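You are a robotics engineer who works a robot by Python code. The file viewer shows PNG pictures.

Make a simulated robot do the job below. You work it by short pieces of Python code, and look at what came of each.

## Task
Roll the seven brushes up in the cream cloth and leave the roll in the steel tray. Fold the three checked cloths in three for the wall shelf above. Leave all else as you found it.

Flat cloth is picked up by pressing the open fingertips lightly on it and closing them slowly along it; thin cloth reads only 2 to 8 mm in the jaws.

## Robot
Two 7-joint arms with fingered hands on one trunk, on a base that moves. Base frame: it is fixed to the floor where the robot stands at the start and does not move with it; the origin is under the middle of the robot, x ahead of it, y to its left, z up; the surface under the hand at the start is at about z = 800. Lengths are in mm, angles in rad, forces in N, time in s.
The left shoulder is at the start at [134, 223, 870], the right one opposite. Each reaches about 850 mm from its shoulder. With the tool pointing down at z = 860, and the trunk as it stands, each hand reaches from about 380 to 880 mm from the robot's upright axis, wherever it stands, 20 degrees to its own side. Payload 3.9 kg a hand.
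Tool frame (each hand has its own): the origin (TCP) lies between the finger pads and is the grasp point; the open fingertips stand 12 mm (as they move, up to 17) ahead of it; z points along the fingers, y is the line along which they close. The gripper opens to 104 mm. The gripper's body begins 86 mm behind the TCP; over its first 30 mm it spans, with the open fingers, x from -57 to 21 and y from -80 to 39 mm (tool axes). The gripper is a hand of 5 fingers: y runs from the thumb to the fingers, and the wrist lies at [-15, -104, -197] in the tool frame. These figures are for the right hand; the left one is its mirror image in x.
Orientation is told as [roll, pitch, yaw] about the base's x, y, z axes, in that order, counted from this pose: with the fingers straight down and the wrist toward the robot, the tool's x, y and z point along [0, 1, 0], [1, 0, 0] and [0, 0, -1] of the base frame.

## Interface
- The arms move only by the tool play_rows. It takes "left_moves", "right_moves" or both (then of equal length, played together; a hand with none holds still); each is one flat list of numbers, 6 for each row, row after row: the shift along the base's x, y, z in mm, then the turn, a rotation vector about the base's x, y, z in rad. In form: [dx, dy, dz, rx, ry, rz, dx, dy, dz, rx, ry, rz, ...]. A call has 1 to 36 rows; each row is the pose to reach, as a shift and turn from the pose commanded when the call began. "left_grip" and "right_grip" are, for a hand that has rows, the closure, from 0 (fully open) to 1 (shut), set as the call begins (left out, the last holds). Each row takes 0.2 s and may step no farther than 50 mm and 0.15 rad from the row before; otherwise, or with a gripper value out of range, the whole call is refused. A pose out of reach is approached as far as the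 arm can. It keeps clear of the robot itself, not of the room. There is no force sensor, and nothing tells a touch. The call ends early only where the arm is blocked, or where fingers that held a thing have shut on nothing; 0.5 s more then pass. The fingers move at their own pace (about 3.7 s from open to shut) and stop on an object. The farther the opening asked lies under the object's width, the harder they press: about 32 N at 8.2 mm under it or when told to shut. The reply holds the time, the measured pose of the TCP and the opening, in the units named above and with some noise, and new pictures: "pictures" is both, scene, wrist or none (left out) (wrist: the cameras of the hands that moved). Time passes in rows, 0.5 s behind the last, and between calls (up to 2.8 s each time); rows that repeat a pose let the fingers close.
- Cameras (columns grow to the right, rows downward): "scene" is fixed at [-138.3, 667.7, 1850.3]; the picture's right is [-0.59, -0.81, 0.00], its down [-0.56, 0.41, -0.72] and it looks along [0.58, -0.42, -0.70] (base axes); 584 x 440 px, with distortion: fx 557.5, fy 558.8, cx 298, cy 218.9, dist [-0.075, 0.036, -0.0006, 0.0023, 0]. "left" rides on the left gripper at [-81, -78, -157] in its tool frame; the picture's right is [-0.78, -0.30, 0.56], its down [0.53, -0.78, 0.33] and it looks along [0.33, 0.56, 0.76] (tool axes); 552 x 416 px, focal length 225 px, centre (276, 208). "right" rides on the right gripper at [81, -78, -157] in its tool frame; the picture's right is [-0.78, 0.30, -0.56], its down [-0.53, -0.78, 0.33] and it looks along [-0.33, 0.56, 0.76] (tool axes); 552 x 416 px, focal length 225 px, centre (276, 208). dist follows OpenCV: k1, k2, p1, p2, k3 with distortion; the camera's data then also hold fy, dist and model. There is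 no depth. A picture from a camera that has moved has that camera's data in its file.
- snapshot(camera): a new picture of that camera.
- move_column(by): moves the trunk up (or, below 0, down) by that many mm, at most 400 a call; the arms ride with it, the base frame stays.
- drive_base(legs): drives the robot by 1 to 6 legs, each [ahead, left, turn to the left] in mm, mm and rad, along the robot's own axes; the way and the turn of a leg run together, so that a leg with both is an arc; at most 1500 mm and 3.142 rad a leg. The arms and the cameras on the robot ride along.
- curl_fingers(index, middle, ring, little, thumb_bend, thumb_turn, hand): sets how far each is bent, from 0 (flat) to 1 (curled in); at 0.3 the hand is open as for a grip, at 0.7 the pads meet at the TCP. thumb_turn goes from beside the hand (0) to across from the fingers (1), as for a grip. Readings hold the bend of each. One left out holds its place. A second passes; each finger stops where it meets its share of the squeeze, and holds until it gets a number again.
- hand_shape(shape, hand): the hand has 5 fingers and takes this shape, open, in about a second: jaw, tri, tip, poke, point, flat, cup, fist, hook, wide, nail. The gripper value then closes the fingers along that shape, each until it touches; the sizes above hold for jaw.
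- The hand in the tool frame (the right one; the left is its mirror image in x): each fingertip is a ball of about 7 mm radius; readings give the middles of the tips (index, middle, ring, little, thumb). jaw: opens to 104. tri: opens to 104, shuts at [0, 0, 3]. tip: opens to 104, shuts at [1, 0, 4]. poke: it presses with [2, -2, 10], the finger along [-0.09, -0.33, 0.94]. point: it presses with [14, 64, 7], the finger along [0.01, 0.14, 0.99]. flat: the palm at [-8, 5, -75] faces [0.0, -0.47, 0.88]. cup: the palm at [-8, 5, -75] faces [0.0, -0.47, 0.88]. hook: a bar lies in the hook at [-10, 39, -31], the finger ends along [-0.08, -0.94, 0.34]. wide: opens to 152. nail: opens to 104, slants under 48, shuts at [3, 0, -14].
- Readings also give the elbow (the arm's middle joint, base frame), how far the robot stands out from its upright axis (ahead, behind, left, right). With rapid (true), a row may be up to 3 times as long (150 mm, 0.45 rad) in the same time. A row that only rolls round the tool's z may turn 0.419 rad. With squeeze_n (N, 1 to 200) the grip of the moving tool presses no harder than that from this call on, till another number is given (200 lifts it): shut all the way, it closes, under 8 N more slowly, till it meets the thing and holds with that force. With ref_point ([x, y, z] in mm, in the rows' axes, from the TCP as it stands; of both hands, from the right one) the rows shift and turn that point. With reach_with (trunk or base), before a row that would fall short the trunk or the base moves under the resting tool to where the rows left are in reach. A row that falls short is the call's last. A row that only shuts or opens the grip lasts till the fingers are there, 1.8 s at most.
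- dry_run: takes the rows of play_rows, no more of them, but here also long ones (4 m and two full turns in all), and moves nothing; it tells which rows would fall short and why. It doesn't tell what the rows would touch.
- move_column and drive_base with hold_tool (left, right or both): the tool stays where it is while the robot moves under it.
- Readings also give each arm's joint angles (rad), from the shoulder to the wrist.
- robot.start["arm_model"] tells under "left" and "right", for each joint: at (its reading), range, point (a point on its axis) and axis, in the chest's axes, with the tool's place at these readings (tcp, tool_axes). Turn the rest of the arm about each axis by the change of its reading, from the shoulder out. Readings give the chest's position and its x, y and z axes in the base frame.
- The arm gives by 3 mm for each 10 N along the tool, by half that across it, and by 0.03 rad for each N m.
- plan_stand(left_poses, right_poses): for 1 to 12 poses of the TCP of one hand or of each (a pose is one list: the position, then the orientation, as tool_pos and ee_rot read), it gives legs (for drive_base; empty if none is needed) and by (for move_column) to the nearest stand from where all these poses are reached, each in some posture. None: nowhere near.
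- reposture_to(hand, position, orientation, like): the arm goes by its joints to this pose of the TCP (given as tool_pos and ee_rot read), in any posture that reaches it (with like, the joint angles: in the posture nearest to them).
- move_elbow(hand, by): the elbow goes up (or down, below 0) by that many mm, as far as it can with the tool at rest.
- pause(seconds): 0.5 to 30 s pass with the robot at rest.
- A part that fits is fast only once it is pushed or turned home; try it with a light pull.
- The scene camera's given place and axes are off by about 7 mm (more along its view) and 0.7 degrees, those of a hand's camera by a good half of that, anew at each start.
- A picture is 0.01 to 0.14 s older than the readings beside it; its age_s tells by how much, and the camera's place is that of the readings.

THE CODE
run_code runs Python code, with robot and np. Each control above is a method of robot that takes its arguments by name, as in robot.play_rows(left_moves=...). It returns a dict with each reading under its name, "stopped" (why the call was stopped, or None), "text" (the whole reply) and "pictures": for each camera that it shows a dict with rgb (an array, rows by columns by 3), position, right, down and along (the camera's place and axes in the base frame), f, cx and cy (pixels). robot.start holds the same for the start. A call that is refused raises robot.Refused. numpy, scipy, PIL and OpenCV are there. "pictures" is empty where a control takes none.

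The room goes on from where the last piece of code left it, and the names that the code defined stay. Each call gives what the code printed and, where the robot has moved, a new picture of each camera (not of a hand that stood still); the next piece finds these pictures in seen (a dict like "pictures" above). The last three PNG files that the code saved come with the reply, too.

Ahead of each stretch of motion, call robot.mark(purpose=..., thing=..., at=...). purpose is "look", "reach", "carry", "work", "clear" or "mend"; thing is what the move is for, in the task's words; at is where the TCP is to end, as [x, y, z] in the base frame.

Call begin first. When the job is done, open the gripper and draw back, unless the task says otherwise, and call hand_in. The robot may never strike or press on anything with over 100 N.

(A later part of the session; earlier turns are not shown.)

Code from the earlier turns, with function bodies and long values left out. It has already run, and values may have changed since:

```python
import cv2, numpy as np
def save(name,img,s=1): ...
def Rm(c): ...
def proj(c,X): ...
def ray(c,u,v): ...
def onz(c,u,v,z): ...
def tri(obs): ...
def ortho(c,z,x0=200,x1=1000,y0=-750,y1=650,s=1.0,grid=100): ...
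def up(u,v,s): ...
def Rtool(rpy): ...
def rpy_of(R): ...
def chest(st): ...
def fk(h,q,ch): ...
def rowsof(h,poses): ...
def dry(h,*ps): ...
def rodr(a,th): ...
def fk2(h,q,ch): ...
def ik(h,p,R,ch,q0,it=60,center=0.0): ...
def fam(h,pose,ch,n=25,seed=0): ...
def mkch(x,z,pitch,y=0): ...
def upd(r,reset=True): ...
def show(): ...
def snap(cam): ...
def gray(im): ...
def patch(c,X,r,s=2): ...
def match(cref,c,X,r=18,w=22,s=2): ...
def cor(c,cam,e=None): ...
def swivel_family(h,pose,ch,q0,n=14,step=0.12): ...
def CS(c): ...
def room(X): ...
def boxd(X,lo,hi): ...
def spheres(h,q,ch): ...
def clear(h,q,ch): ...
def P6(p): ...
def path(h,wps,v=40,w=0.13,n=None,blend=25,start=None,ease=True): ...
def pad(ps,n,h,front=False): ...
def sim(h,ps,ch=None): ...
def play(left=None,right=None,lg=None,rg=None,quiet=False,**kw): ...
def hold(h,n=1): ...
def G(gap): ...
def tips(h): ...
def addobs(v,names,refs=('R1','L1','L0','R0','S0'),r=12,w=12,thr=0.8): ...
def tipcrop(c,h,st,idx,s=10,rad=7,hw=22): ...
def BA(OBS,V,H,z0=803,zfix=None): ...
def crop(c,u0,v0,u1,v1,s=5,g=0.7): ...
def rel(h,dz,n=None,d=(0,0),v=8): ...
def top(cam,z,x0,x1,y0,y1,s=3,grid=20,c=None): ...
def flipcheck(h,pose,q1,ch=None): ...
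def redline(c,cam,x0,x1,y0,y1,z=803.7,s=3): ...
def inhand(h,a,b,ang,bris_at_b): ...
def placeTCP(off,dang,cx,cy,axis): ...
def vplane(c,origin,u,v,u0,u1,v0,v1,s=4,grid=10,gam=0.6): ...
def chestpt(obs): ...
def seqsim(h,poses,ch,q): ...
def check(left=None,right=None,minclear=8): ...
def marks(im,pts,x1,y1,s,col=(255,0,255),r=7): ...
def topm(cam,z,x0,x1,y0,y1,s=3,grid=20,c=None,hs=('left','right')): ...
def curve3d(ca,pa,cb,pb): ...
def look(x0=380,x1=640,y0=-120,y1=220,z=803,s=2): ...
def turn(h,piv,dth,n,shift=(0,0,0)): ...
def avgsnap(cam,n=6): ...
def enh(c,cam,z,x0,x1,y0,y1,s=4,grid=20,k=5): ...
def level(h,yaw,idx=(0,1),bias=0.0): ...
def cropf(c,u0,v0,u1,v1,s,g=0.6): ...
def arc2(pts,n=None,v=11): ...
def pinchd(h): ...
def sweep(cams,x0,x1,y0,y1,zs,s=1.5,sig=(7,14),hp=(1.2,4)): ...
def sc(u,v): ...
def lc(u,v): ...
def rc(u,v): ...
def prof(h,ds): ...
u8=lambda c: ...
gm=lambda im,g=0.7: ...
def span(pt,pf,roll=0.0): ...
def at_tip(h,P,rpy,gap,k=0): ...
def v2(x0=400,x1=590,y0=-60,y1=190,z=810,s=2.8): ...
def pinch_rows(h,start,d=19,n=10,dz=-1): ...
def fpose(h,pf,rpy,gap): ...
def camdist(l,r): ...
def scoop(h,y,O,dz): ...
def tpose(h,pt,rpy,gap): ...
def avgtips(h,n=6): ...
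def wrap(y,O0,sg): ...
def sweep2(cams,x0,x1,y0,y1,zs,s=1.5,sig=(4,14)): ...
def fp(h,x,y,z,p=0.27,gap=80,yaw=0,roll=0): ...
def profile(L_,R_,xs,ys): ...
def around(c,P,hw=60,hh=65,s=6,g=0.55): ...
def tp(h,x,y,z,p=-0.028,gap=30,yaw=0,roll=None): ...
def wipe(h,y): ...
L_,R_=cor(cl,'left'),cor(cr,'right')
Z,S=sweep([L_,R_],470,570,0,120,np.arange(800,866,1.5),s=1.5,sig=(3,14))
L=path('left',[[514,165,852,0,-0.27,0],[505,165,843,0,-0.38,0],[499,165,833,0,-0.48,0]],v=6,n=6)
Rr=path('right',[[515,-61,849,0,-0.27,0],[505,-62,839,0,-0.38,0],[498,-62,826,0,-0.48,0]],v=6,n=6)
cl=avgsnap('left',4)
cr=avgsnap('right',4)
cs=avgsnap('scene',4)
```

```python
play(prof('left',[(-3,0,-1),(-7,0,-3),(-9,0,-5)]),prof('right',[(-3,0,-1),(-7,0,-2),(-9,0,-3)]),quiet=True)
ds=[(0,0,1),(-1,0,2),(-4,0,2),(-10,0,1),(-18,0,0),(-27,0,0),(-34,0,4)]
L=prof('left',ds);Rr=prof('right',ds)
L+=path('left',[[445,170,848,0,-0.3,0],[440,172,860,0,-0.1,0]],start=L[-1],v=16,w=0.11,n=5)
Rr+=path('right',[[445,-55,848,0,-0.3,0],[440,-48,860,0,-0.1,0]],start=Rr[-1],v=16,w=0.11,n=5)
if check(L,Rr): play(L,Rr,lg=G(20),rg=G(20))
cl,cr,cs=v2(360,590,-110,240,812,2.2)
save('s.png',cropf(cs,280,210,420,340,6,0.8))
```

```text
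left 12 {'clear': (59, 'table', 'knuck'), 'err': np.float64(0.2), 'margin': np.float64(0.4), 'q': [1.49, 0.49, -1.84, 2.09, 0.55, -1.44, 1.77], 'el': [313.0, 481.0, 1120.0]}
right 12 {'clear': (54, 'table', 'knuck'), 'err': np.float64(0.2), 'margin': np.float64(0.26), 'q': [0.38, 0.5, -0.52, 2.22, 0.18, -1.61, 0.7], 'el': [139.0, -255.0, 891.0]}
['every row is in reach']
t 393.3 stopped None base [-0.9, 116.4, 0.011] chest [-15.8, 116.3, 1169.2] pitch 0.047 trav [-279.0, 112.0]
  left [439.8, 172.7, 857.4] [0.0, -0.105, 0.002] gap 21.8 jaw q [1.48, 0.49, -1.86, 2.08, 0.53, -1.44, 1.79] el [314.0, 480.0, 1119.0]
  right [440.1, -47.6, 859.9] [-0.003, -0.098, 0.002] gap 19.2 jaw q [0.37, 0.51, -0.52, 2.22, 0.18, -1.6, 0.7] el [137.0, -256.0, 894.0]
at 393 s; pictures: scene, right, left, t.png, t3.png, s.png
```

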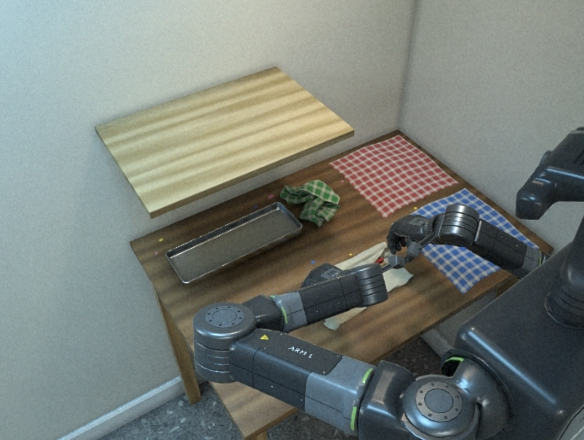

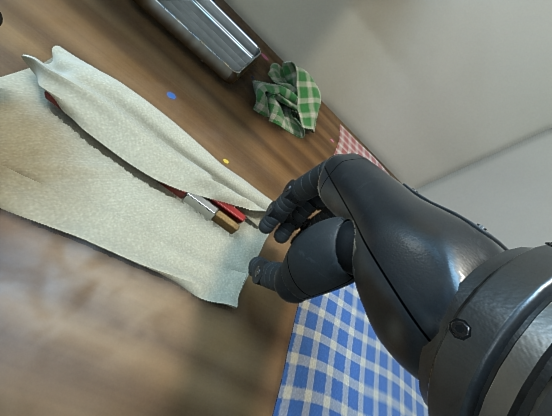

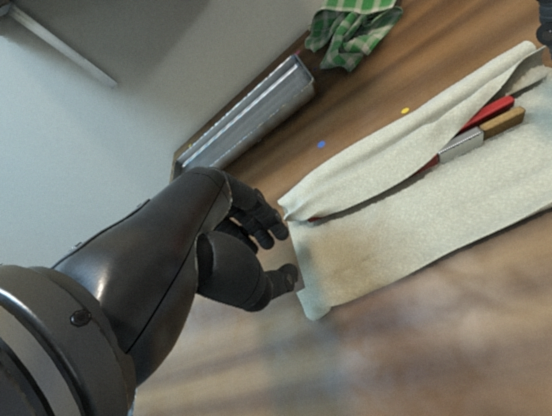

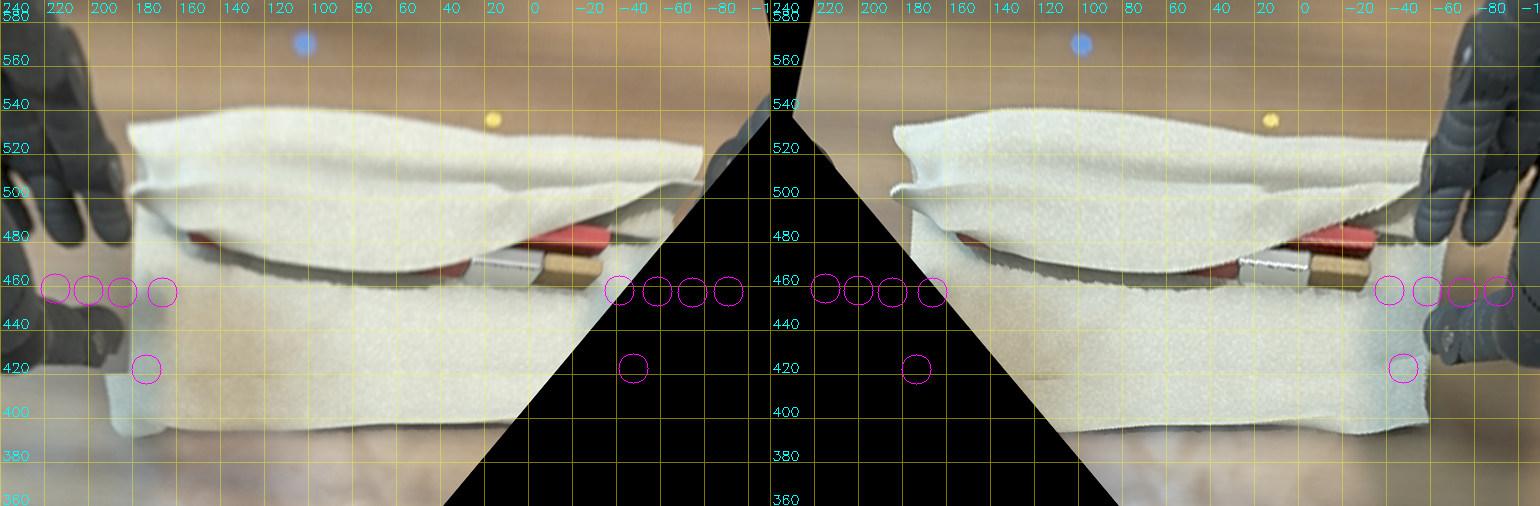

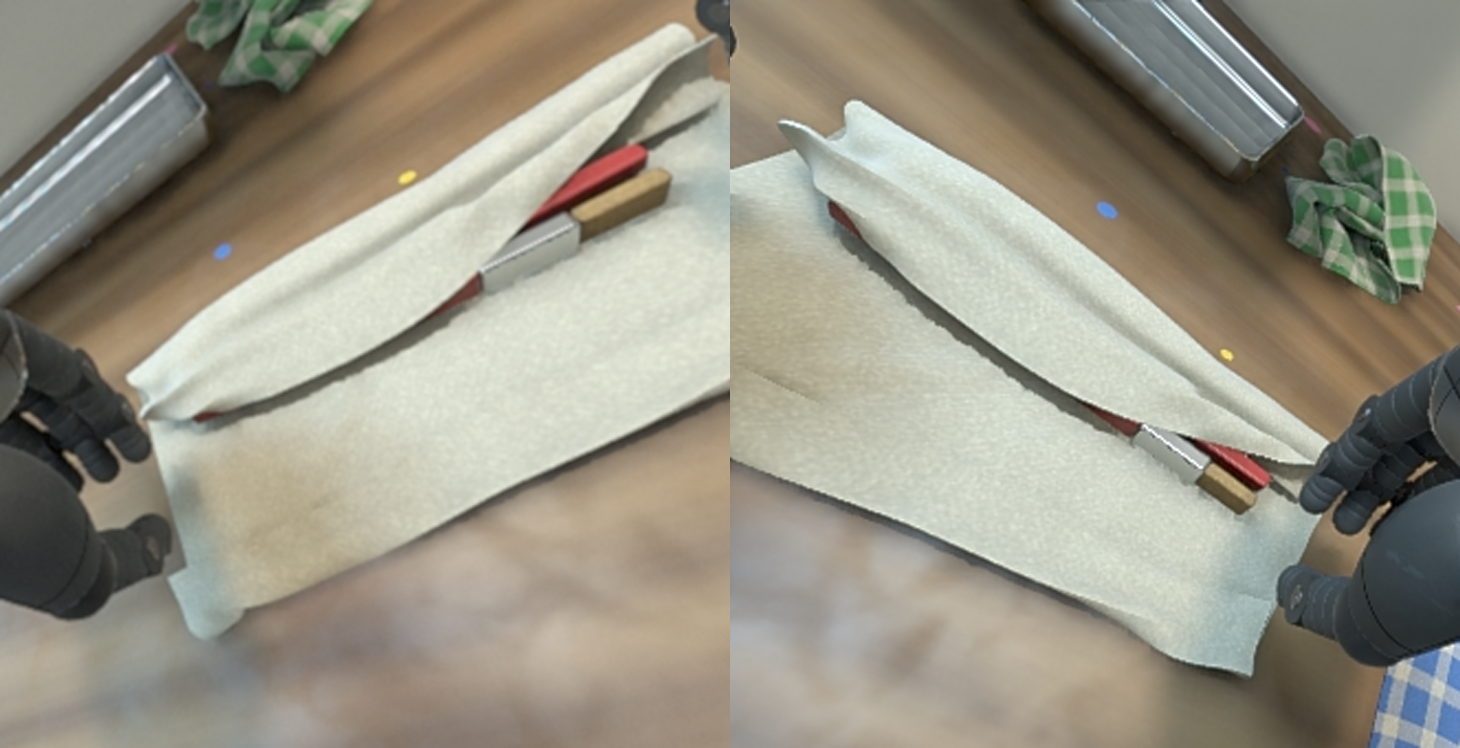

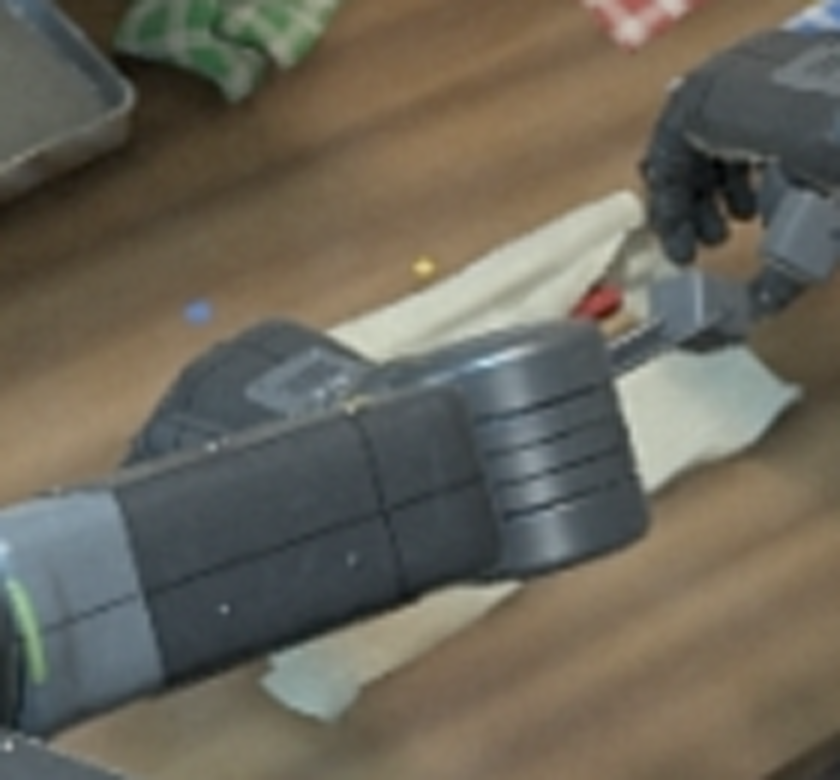

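```python
cl=avgsnap('left',16);cr=avgsnap('right',16);cs=avgsnap('scene',10);L_,R_,S_=cor(cl,'left'),cor(cr,'right'),cor(cs,'scene')
print('hem corner L',tri([(L_,297.3,292.7),(S_,323.7,324.2)]))
def enh(im,k=3):
    f=im.astype(np.float32);b=cv2.GaussianBlur(f,(0,0),25);return np.clip(b+(f-b)*k,0,255).astype(np.uint8)
save('t.png',np.hstack([enh(cropf(cl,280,230,420,330,5.5,1.0),2),enh(cropf(cr,130,220,270,320,5.5,1.0),2)]))
Z,S=sweep2([L_,R_],380,480,-20,140,np.arange(798,832,1.0))
for x in range(470,388,-5):
    i=int((480-x)*1.5);print(x,' '.join('%d/%.1f'%(Z[i,int((140-y)*1.5)],S[i,int((140-y)*1.5)]) for y in (105,90,75,60,45,30,15)))
```

```text
hem corner L (array([421.27470257, 195.9487123 , 801.11758619]), [[0.8, 1.3], [-0.4, -0.4]])
470 817/0.8 816/0.8 816/0.8 817/0.8 817/0.8 817/0.6 819/0.5
465 817/0.5 817/0.5 816/0.5 817/0.5 817/0.5 815/0.3 813/0.5
460 802/0.6 802/0.6 801/0.6 801/0.5 801/0.4 801/0.7 801/0.7
455 803/0.7 803/0.7 802/0.8 802/0.8 802/0.7 801/0.7 801/0.7
450 804/0.7 803/0.7 802/0.8 802/0.8 802/0.9 802/0.8 801/0.8
445 805/0.7 802/0.7 802/0.8 802/0.8 802/0.8 802/0.8 801/0.8
440 805/0.6 802/0.8 802/0.8 802/0.8 802/0.8 802/0.8 801/0.8
435 803/0.6 802/0.8 802/0.8 802/0.8 802/0.8 802/0.8 801/0.8
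430 803/0.7 803/0.7 802/0.7 802/0.7 802/0.8 802/0.7 801/0.7
425 803/0.6 804/0.5 804/0.4 804/0.5 803/0.5 803/0.6 802/0.7
420 805/0.5 805/0.6 805/0.6 805/0.6 804/0.7 804/0.7 804/0.7
415 805/0.5 805/0.6 805/0.7 804/0.8 804/0.8 804/0.8 805/0.7
410 805/0.5 805/0.6 805/0.7 805/0.7 805/0.7 804/0.7 804/0.5
405 807/0.5 806/0.7 806/0.6 807/0.6 806/0.5 805/0.5 806/0.4
400 807/0.3 807/0.6 808/0.5 809/0.5 809/0.5 808/0.3 799/0.2
395 798/0.2 806/0.3 799/0.5 798/0.7 799/0.6 801/0.5 829/0.2
390 831/0.1 799/0.6 801/0.9 801/0.9 800/0.8 805/0.5 808/0.3
at 393 s; pictures: t.png
```

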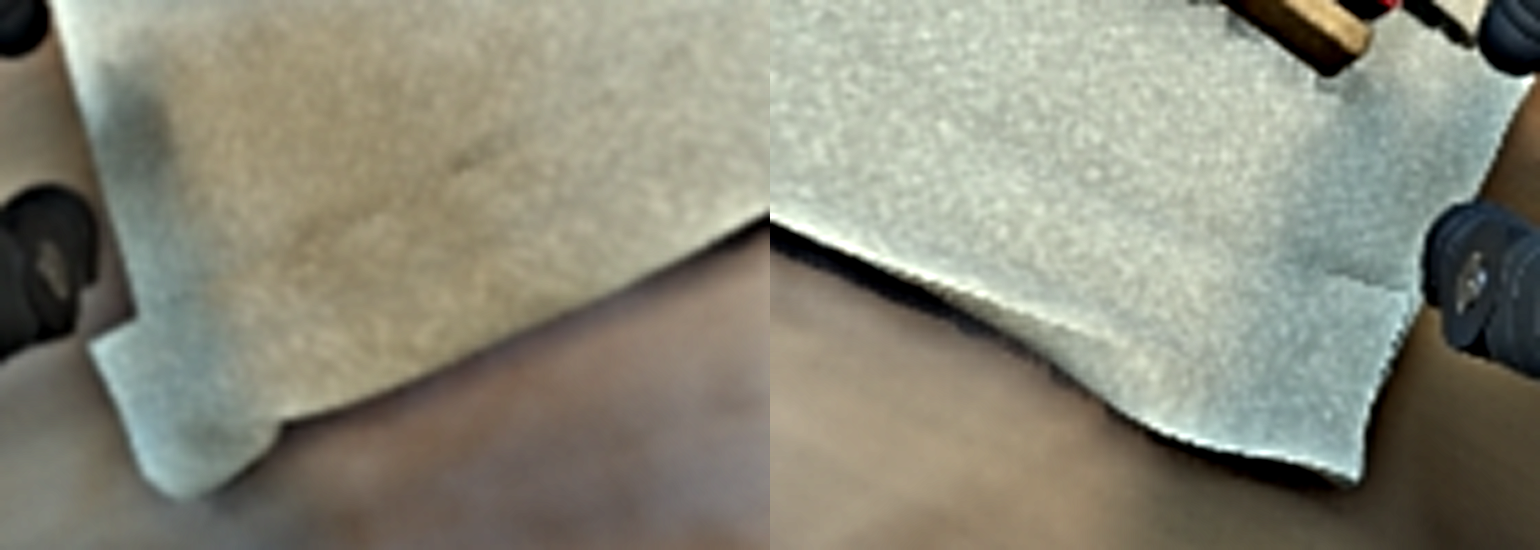

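```python
Rr=[fp('right',x,-55,z,p,20) for x,z,p in [(478,853,0.0),(498,846,0.08),(509,833,0.15),(506,822,0.2),(495,818,0.2),(481,816,0.2),(467,816,0.18),(455,820,0.12)]]
L=path('left',[tp('left',417,189,835,-0.15,19,roll=0),tp('left',416,189,816,-0.18,19,roll=0)],n=8)
if check(L,Rr):
    robot.mark(purpose='mend',thing='cream cloth',at=Rr[-1][0].round().tolist())
    play(L,Rr,quiet=True)
    R2=[fp('right',443,-50,818,0.08,12),fp('right',438,-48,812,0.08,8),fp('right',437,-48,808,0.08,8),fp('right',437,-48,806.6,0.08,8)]
    L2=[tp('left',416,189,z,-0.18,19,roll=0) for z in (812,809,807.2,806.6)]
    play(L2,R2,rg=G(8))
print(tips('left').round(1)[[0,1,4]],tips('right').round(1)[[0,1,4]])
cl=avgsnap('left',4);cr=avgsnap('right',4)
save('t.png',np.hstack([enh(cropf(cl,240,20,552,320,2.5,1.0),1.6),enh(cropf(cr,30,20,342,320,2.5,1.0),1.6)]))
```

```text
left 8 {'clear': (59, 'table', 'knuck'), 'err': np.float64(0.3), 'margin': np.float64(0.39), 'q': [1.41, 0.52, -1.94, 2.11, 0.33, -1.44, 1.86], 'el': [304.0, 490.0, 1098.0]}
right 8 {'clear': (52, 'table', 'elbow'), 'err': np.float64(0.3), 'margin': np.float64(0.29), 'q': [0.44, 0.48, -0.51, 2.06, 0.33, -1.69, 0.66], 'el': [156.0, -247.0, 897.0]}
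['every row is in reach']
t 396.6 stopped None base [-0.9, 116.4, 0.011] chest [-16.9, 116.4, 1168.0] pitch 0.047 trav [-279.0, 112.0]
  left [431.3, 188.4, 815.4] [-0.002, -0.18, 0.0] gap 21.1 jaw q [1.39, 0.52, -1.96, 2.09, 0.3, -1.43, 1.87] el [304.0, 489.0, 1090.0]
  right [426.0, -45.1, 812.6] [0.0, 0.075, 0.002] gap 7.4 jaw q [0.36, 0.48, -0.53, 2.1, 0.26, -1.63, 0.68] el [135.0, -247.0, 887.0]
[[448.7 182.  813.4]
 [448.9 199.9 814.4]
 [415.4 187.9 809.6]] [[435.9 -38.5 808.1]
 [436.  -55.8 807.6]
 [415.  -44.9 810.1]]
at 397 s; pictures: scene, right, left, t.png
```

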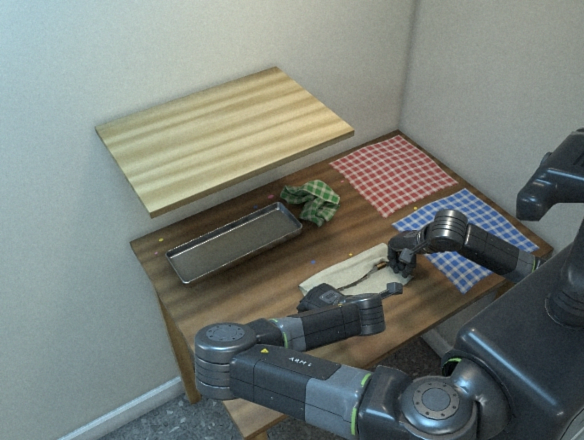

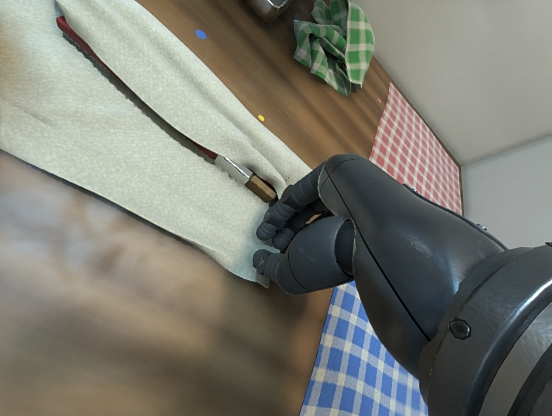

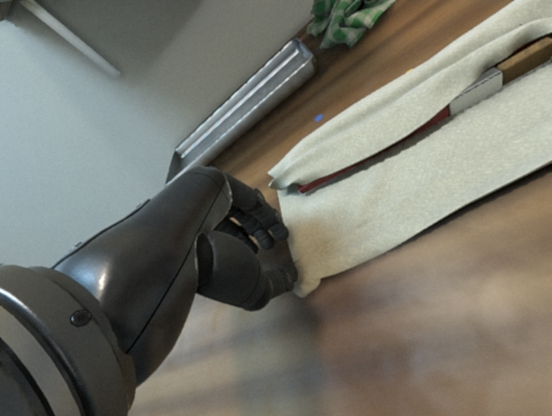

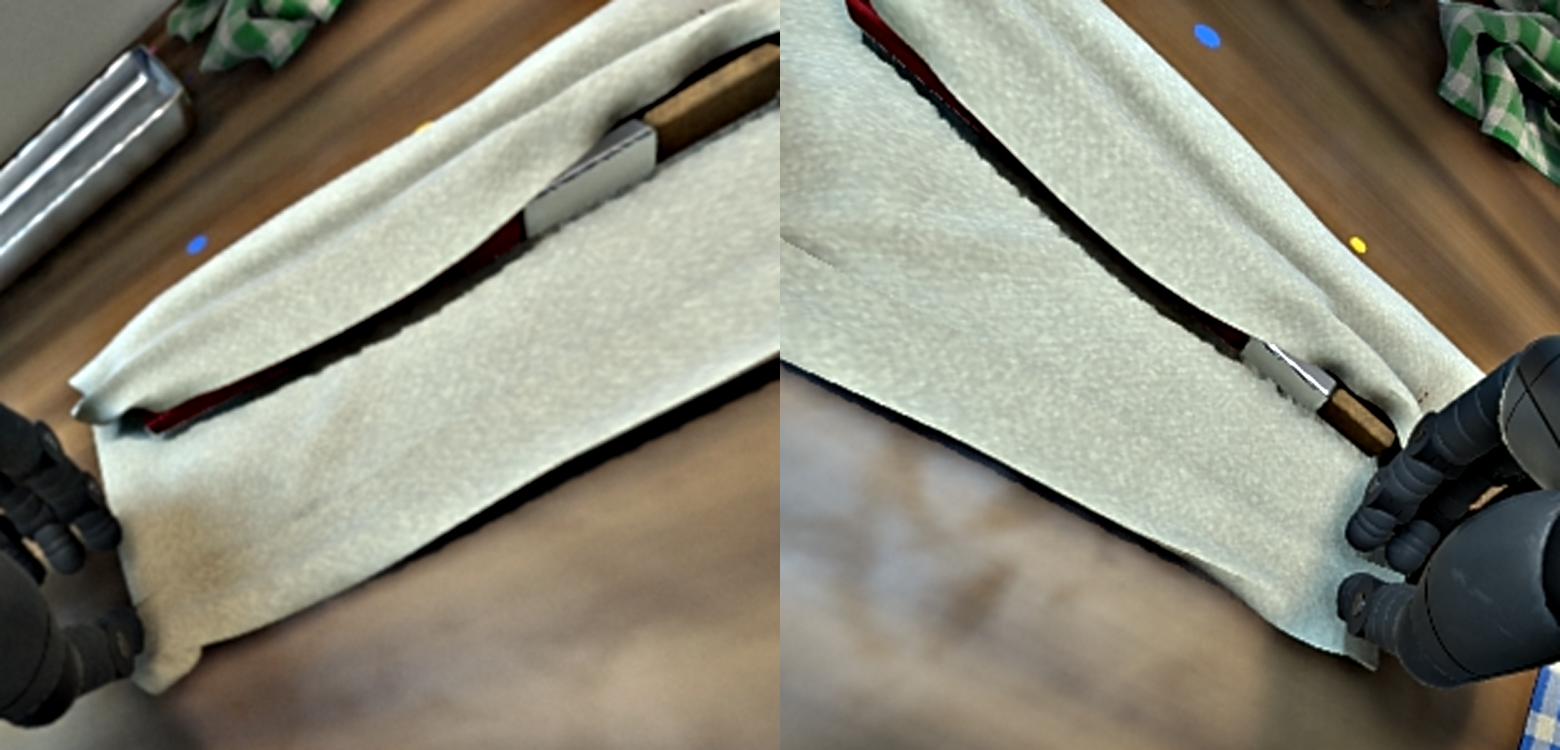

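```python
R2=[]
for g in (13,19,24,30,36,36):
    (P,Rm_),_=span([437-14.3-g,-48,808.6],[437,-48,806.4]);R2.append((P+[0,2.5,0],Rm_))
L2=[tp('left',416-d,189,807.6,-0.18,19,roll=0) for d in (4,10,16,22,27,29)]
play(L2,R2,rg=G(36))
print(tips('left').round(1)[[0,1,4]],tips('right').round(1)[[0,1,4]])
cl,cr,cs=v2(340,570,-110,240,804,2.2)
```

```text
t 398.3 stopped None base [-0.9, 116.4, 0.011] chest [-16.0, 116.4, 1168.1] pitch 0.048 trav [-279.0, 112.0]
  left [404.1, 188.7, 815.8] [0.0, -0.183, 0.004] gap 21.4 jaw q [1.36, 0.52, -1.96, 2.17, 0.26, -1.52, 1.91] el [301.0, 490.0, 1081.0]
  right [412.6, -45.3, 812.4] [0.002, 0.016, 0.0] gap 34.9 jaw q [0.3, 0.52, -0.55, 2.18, 0.19, -1.58, 0.72] el [116.0, -258.0, 886.0]
[[421.6 182.4 813.8]
 [421.6 200.3 814.9]
 [387.2 188.3 810. ]] [[437.8 -39.1 808.4]
 [438.9 -56.6 807.6]
 [393.4 -45.4 810.6]]
at 399 s; pictures: scene, right, left, t.png, t3.png, s.png
```

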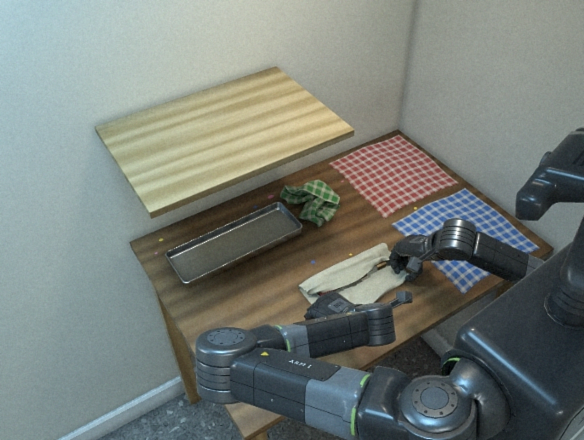

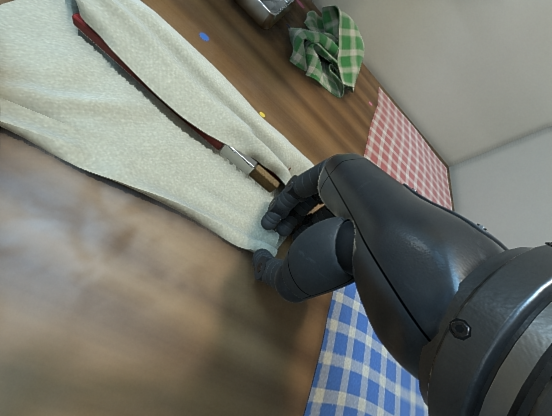

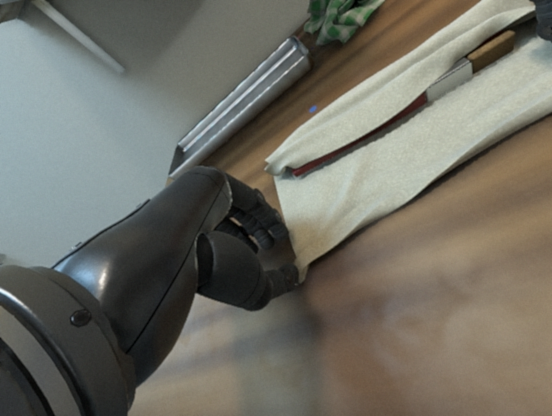

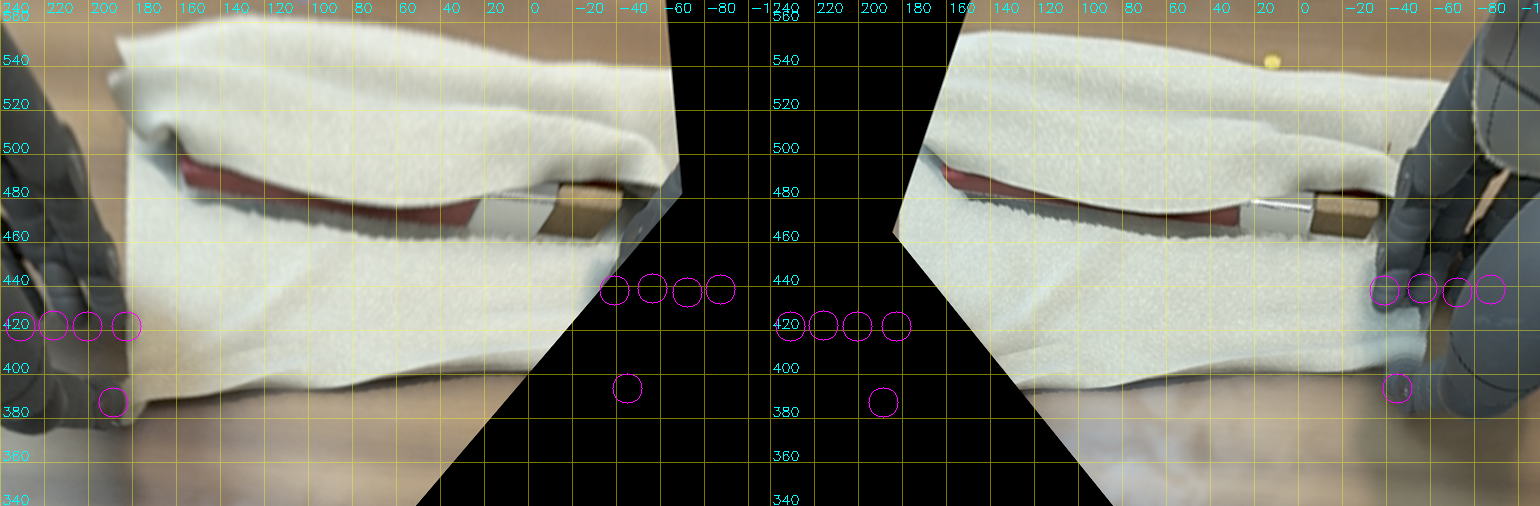

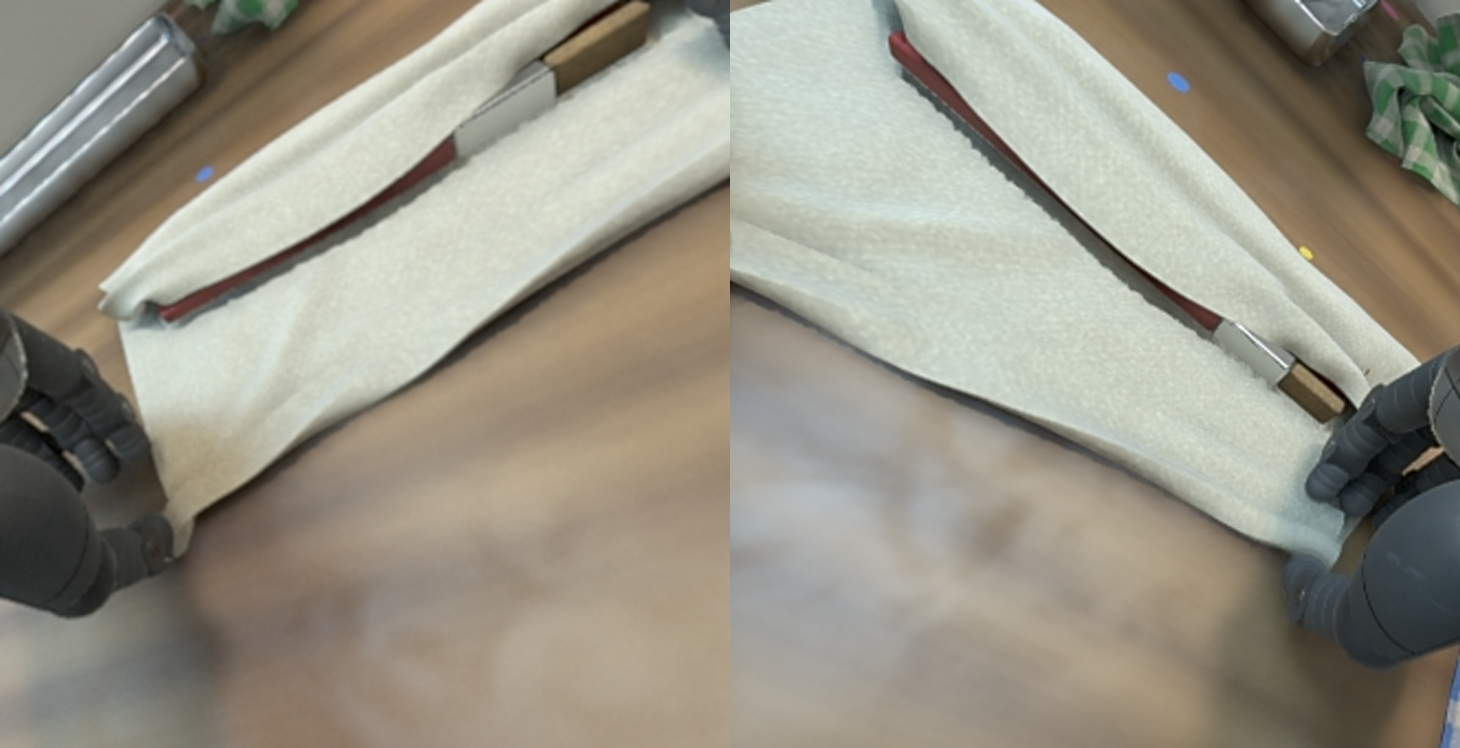

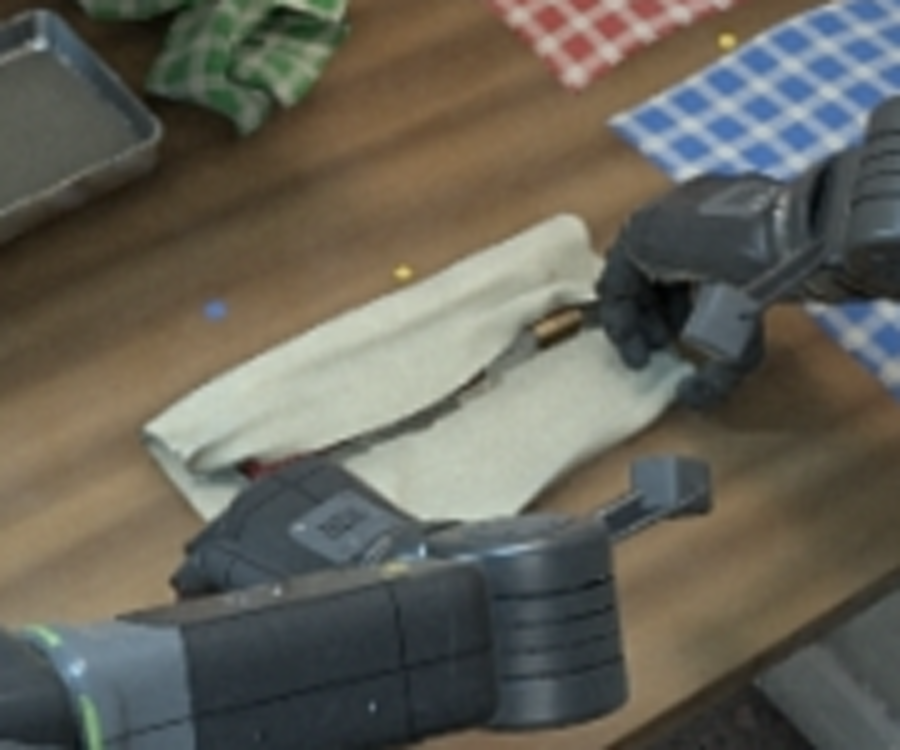

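```python
R2=[]
for g in (41,46,52,57,62,62):
    (P,Rm_),_=span([437-14.3-g,-48,808.0],[437,-48,806.4]);R2.append((P+[0,2.5,0],Rm_))
L2=[tp('left',387-d,189-d*0.1,807.4,-0.18,19,roll=0) for d in (4,9,15,20,25,27)]
if check(L2,R2): play(L2,R2,rg=G(62))
print(tips('left').round(1)[[0,1,4]],tips('right').round(1)[[0,1,4]])
cl,cr,cs=v2(330,560,-110,240,804,2.2)
```

```text
left 6 {'clear': (51, 'table', 'knuck'), 'err': np.float64(0.1), 'margin': np.float64(0.27), 'q': [1.34, 0.51, -1.98, 2.24, 0.25, -1.6, 1.94], 'el': [301.0, 485.0, 1075.0]}
right 6 {'clear': (45, 'table', 'knuck'), 'err': np.float64(0.1), 'margin': np.float64(0.28), 'q': [0.26, 0.53, -0.56, 2.23, 0.17, -1.59, 0.74], 'el': [106.0, -262.0, 884.0]}
['every row is in reach']
t 400.9 stopped None base [-0.9, 116.4, 0.011] chest [-16.4, 116.4, 1168.5] pitch 0.047 trav [-279.0, 112.0]
  left [376.8, 186.4, 815.8] [-0.002, -0.183, 0.004] gap 21.4 jaw q [1.34, 0.5, -1.99, 2.24, 0.23, -1.6, 1.95] el [301.0, 485.0, 1074.0]
  right [399.5, -45.3, 811.9] [-0.004, -0.002, 0.002] gap 63.0 jaw q [0.26, 0.53, -0.56, 2.23, 0.16, -1.58, 0.74] el [104.0, -262.0, 885.0]
[[394.3 180.1 813.9]
 [394.3 198.  814.9]
 [359.9 186.  810. ]] [[437.6 -39.2 808.5]
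 [437.4 -56.5 807.8]
 [360.6 -45.  808.8]]
at 401 s; pictures: scene, right, left, t.png, t3.png, s.png
```

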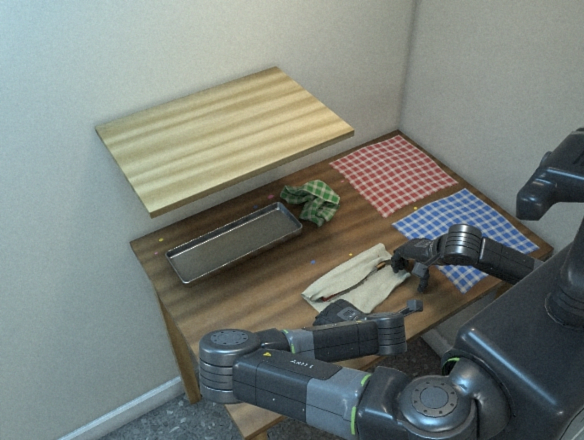

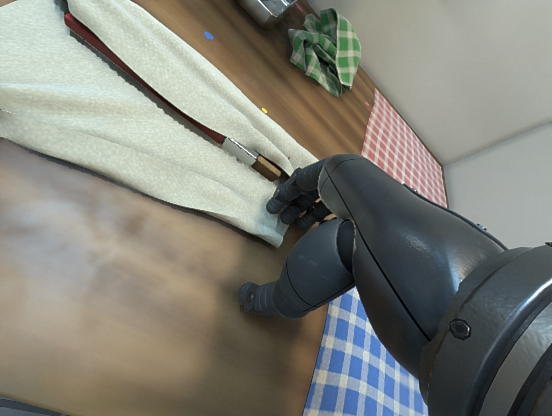

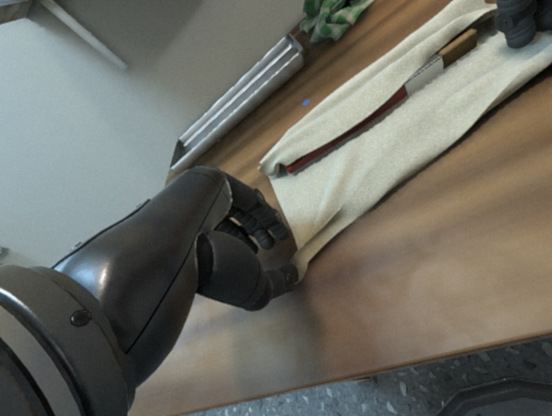

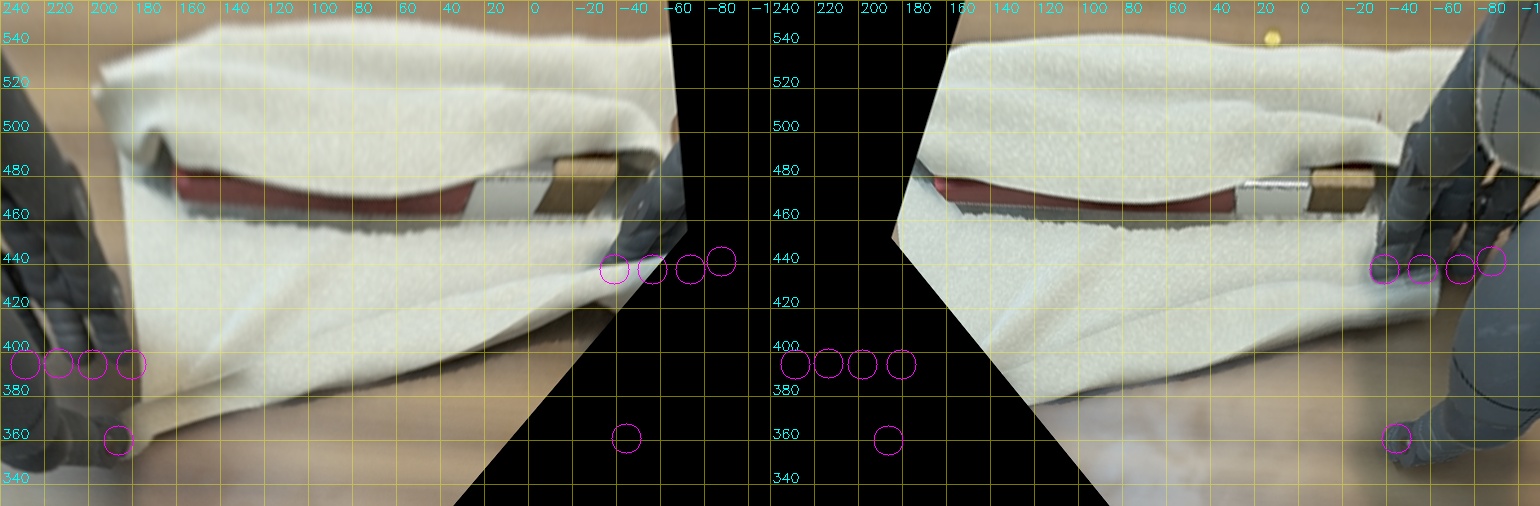

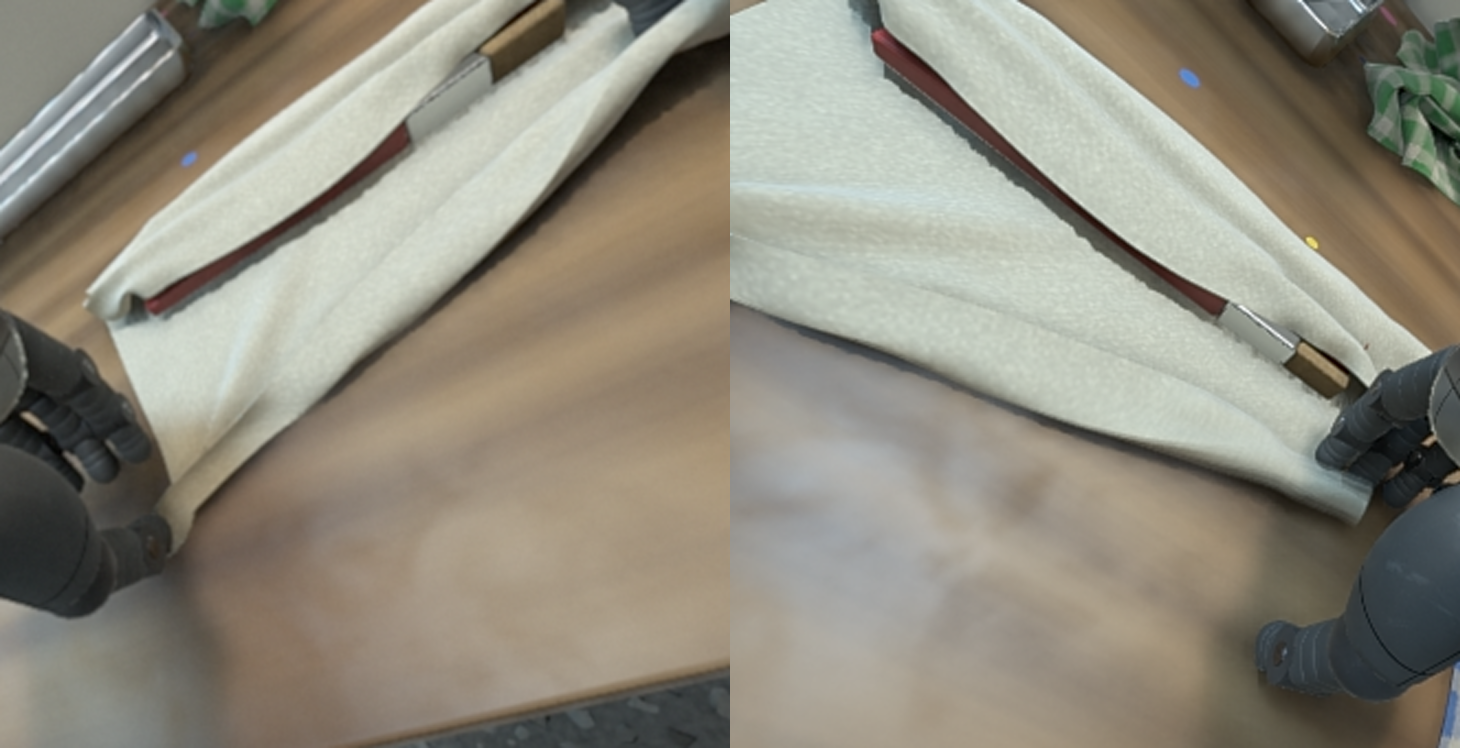

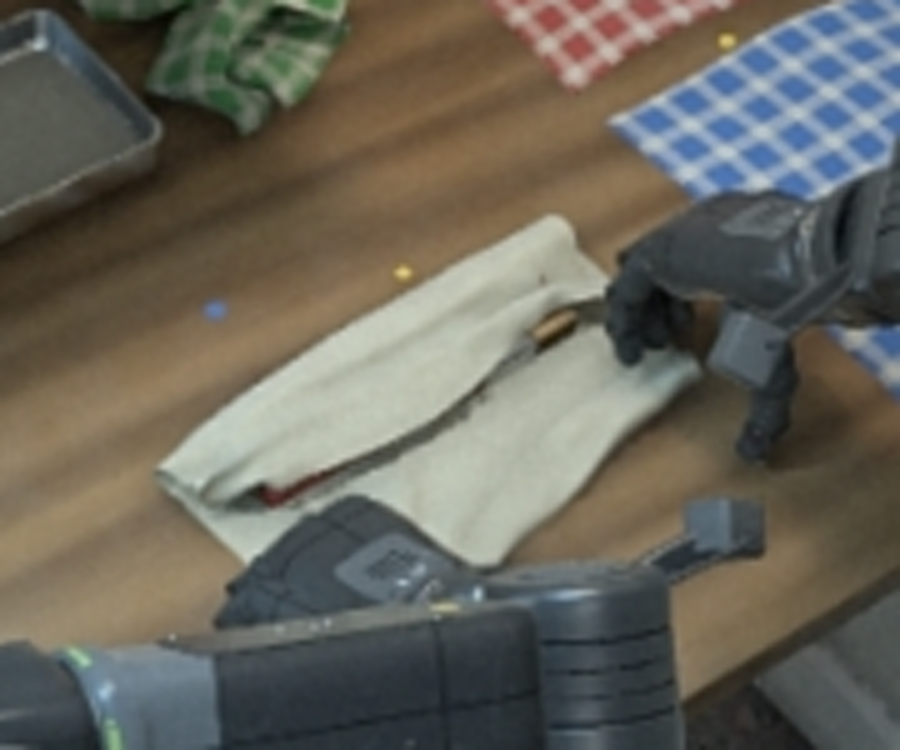

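```python
L=path('left',[tp('left',360,186,816,-0.15,30,roll=0),tp('left',366,180,842,-0.06,36,roll=0)],v=[5,10],n=6)
Rr=path('right',[fp('right',438,-50,818,0,60),fp('right',440,-52,848,-0.03,40)],v=[5,10],n=6)
play(L,Rr,lg=G(36),rg=G(36))
cl,cr,cs=v2(330,560,-110,240,804,2.2)
L_,R_=cor(cl,'left'),cor(cr,'right')
Z,S=sweep2([L_,R_],350,480,-20,160,np.arange(798,832,1.0))
for x in range(460,364,-6):
    i=int((480-x)*1.5);print(x,' '.join('%d/%.1f'%(Z[i,int((160-y)*1.5)],S[i,int((160-y)*1.5)]) for y in (130,105,80,55,30,10)))
```

```text
t 403.1 stopped None base [-0.9, 116.4, 0.011] chest [-15.9, 116.3, 1168.8] pitch 0.047 trav [-279.0, 112.0]
  left [391.2, 180.0, 846.0] [-0.002, -0.064, 0.002] gap 37.8 jaw q [1.43, 0.52, -1.88, 2.21, 0.5, -1.52, 1.84] el [307.0, 488.0, 1104.0]
  right [412.9, -49.5, 850.6] [0.004, -0.028, 0.002] gap 35.8 jaw q [0.33, 0.52, -0.52, 2.26, 0.22, -1.66, 0.72] el [126.0, -261.0, 892.0]
460 822/0.6 820/0.8 820/0.8 819/0.8 819/0.8 819/0.6
454 820/0.7 818/0.8 818/0.9 818/0.8 808/0.6 804/0.4
448 817/0.3 802/0.4 817/0.5 818/0.5 801/0.5 800/0.5
442 802/0.7 803/0.6 802/0.6 801/0.6 802/0.8 801/0.8
436 803/0.8 804/0.7 803/0.8 802/0.9 802/0.8 801/0.9
430 803/0.9 805/0.7 803/0.8 803/0.9 802/0.9 801/0.9
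424 803/0.8 805/0.7 803/0.9 802/0.9 802/0.9 801/0.9
418 803/0.7 804/0.7 802/0.9 802/0.9 801/0.9 802/0.7
412 803/0.6 804/0.7 802/0.9 802/0.9 802/0.8 804/0.6
406 805/0.4 804/0.8 803/0.8 803/0.9 803/0.8 805/0.8
400 806/0.4 804/0.8 804/0.8 804/0.9 804/0.8 806/0.7
394 818/0.4 804/0.8 805/0.8 805/0.8 804/0.7 806/0.6
388 804/0.0 805/0.6 807/0.7 807/0.8 806/0.8 808/0.6
382 825/0.1 806/0.5 809/0.8 808/0.8 823/0.7 820/0.5
376 798/0.1 808/0.4 808/0.6 801/0.6 830/0.5 823/0.4
370 798/0.1 798/0.4 800/0.6 801/0.8 799/0.7 817/0.7
at 403 s; pictures: scene, right, left, t.png, t3.png, s.png
```

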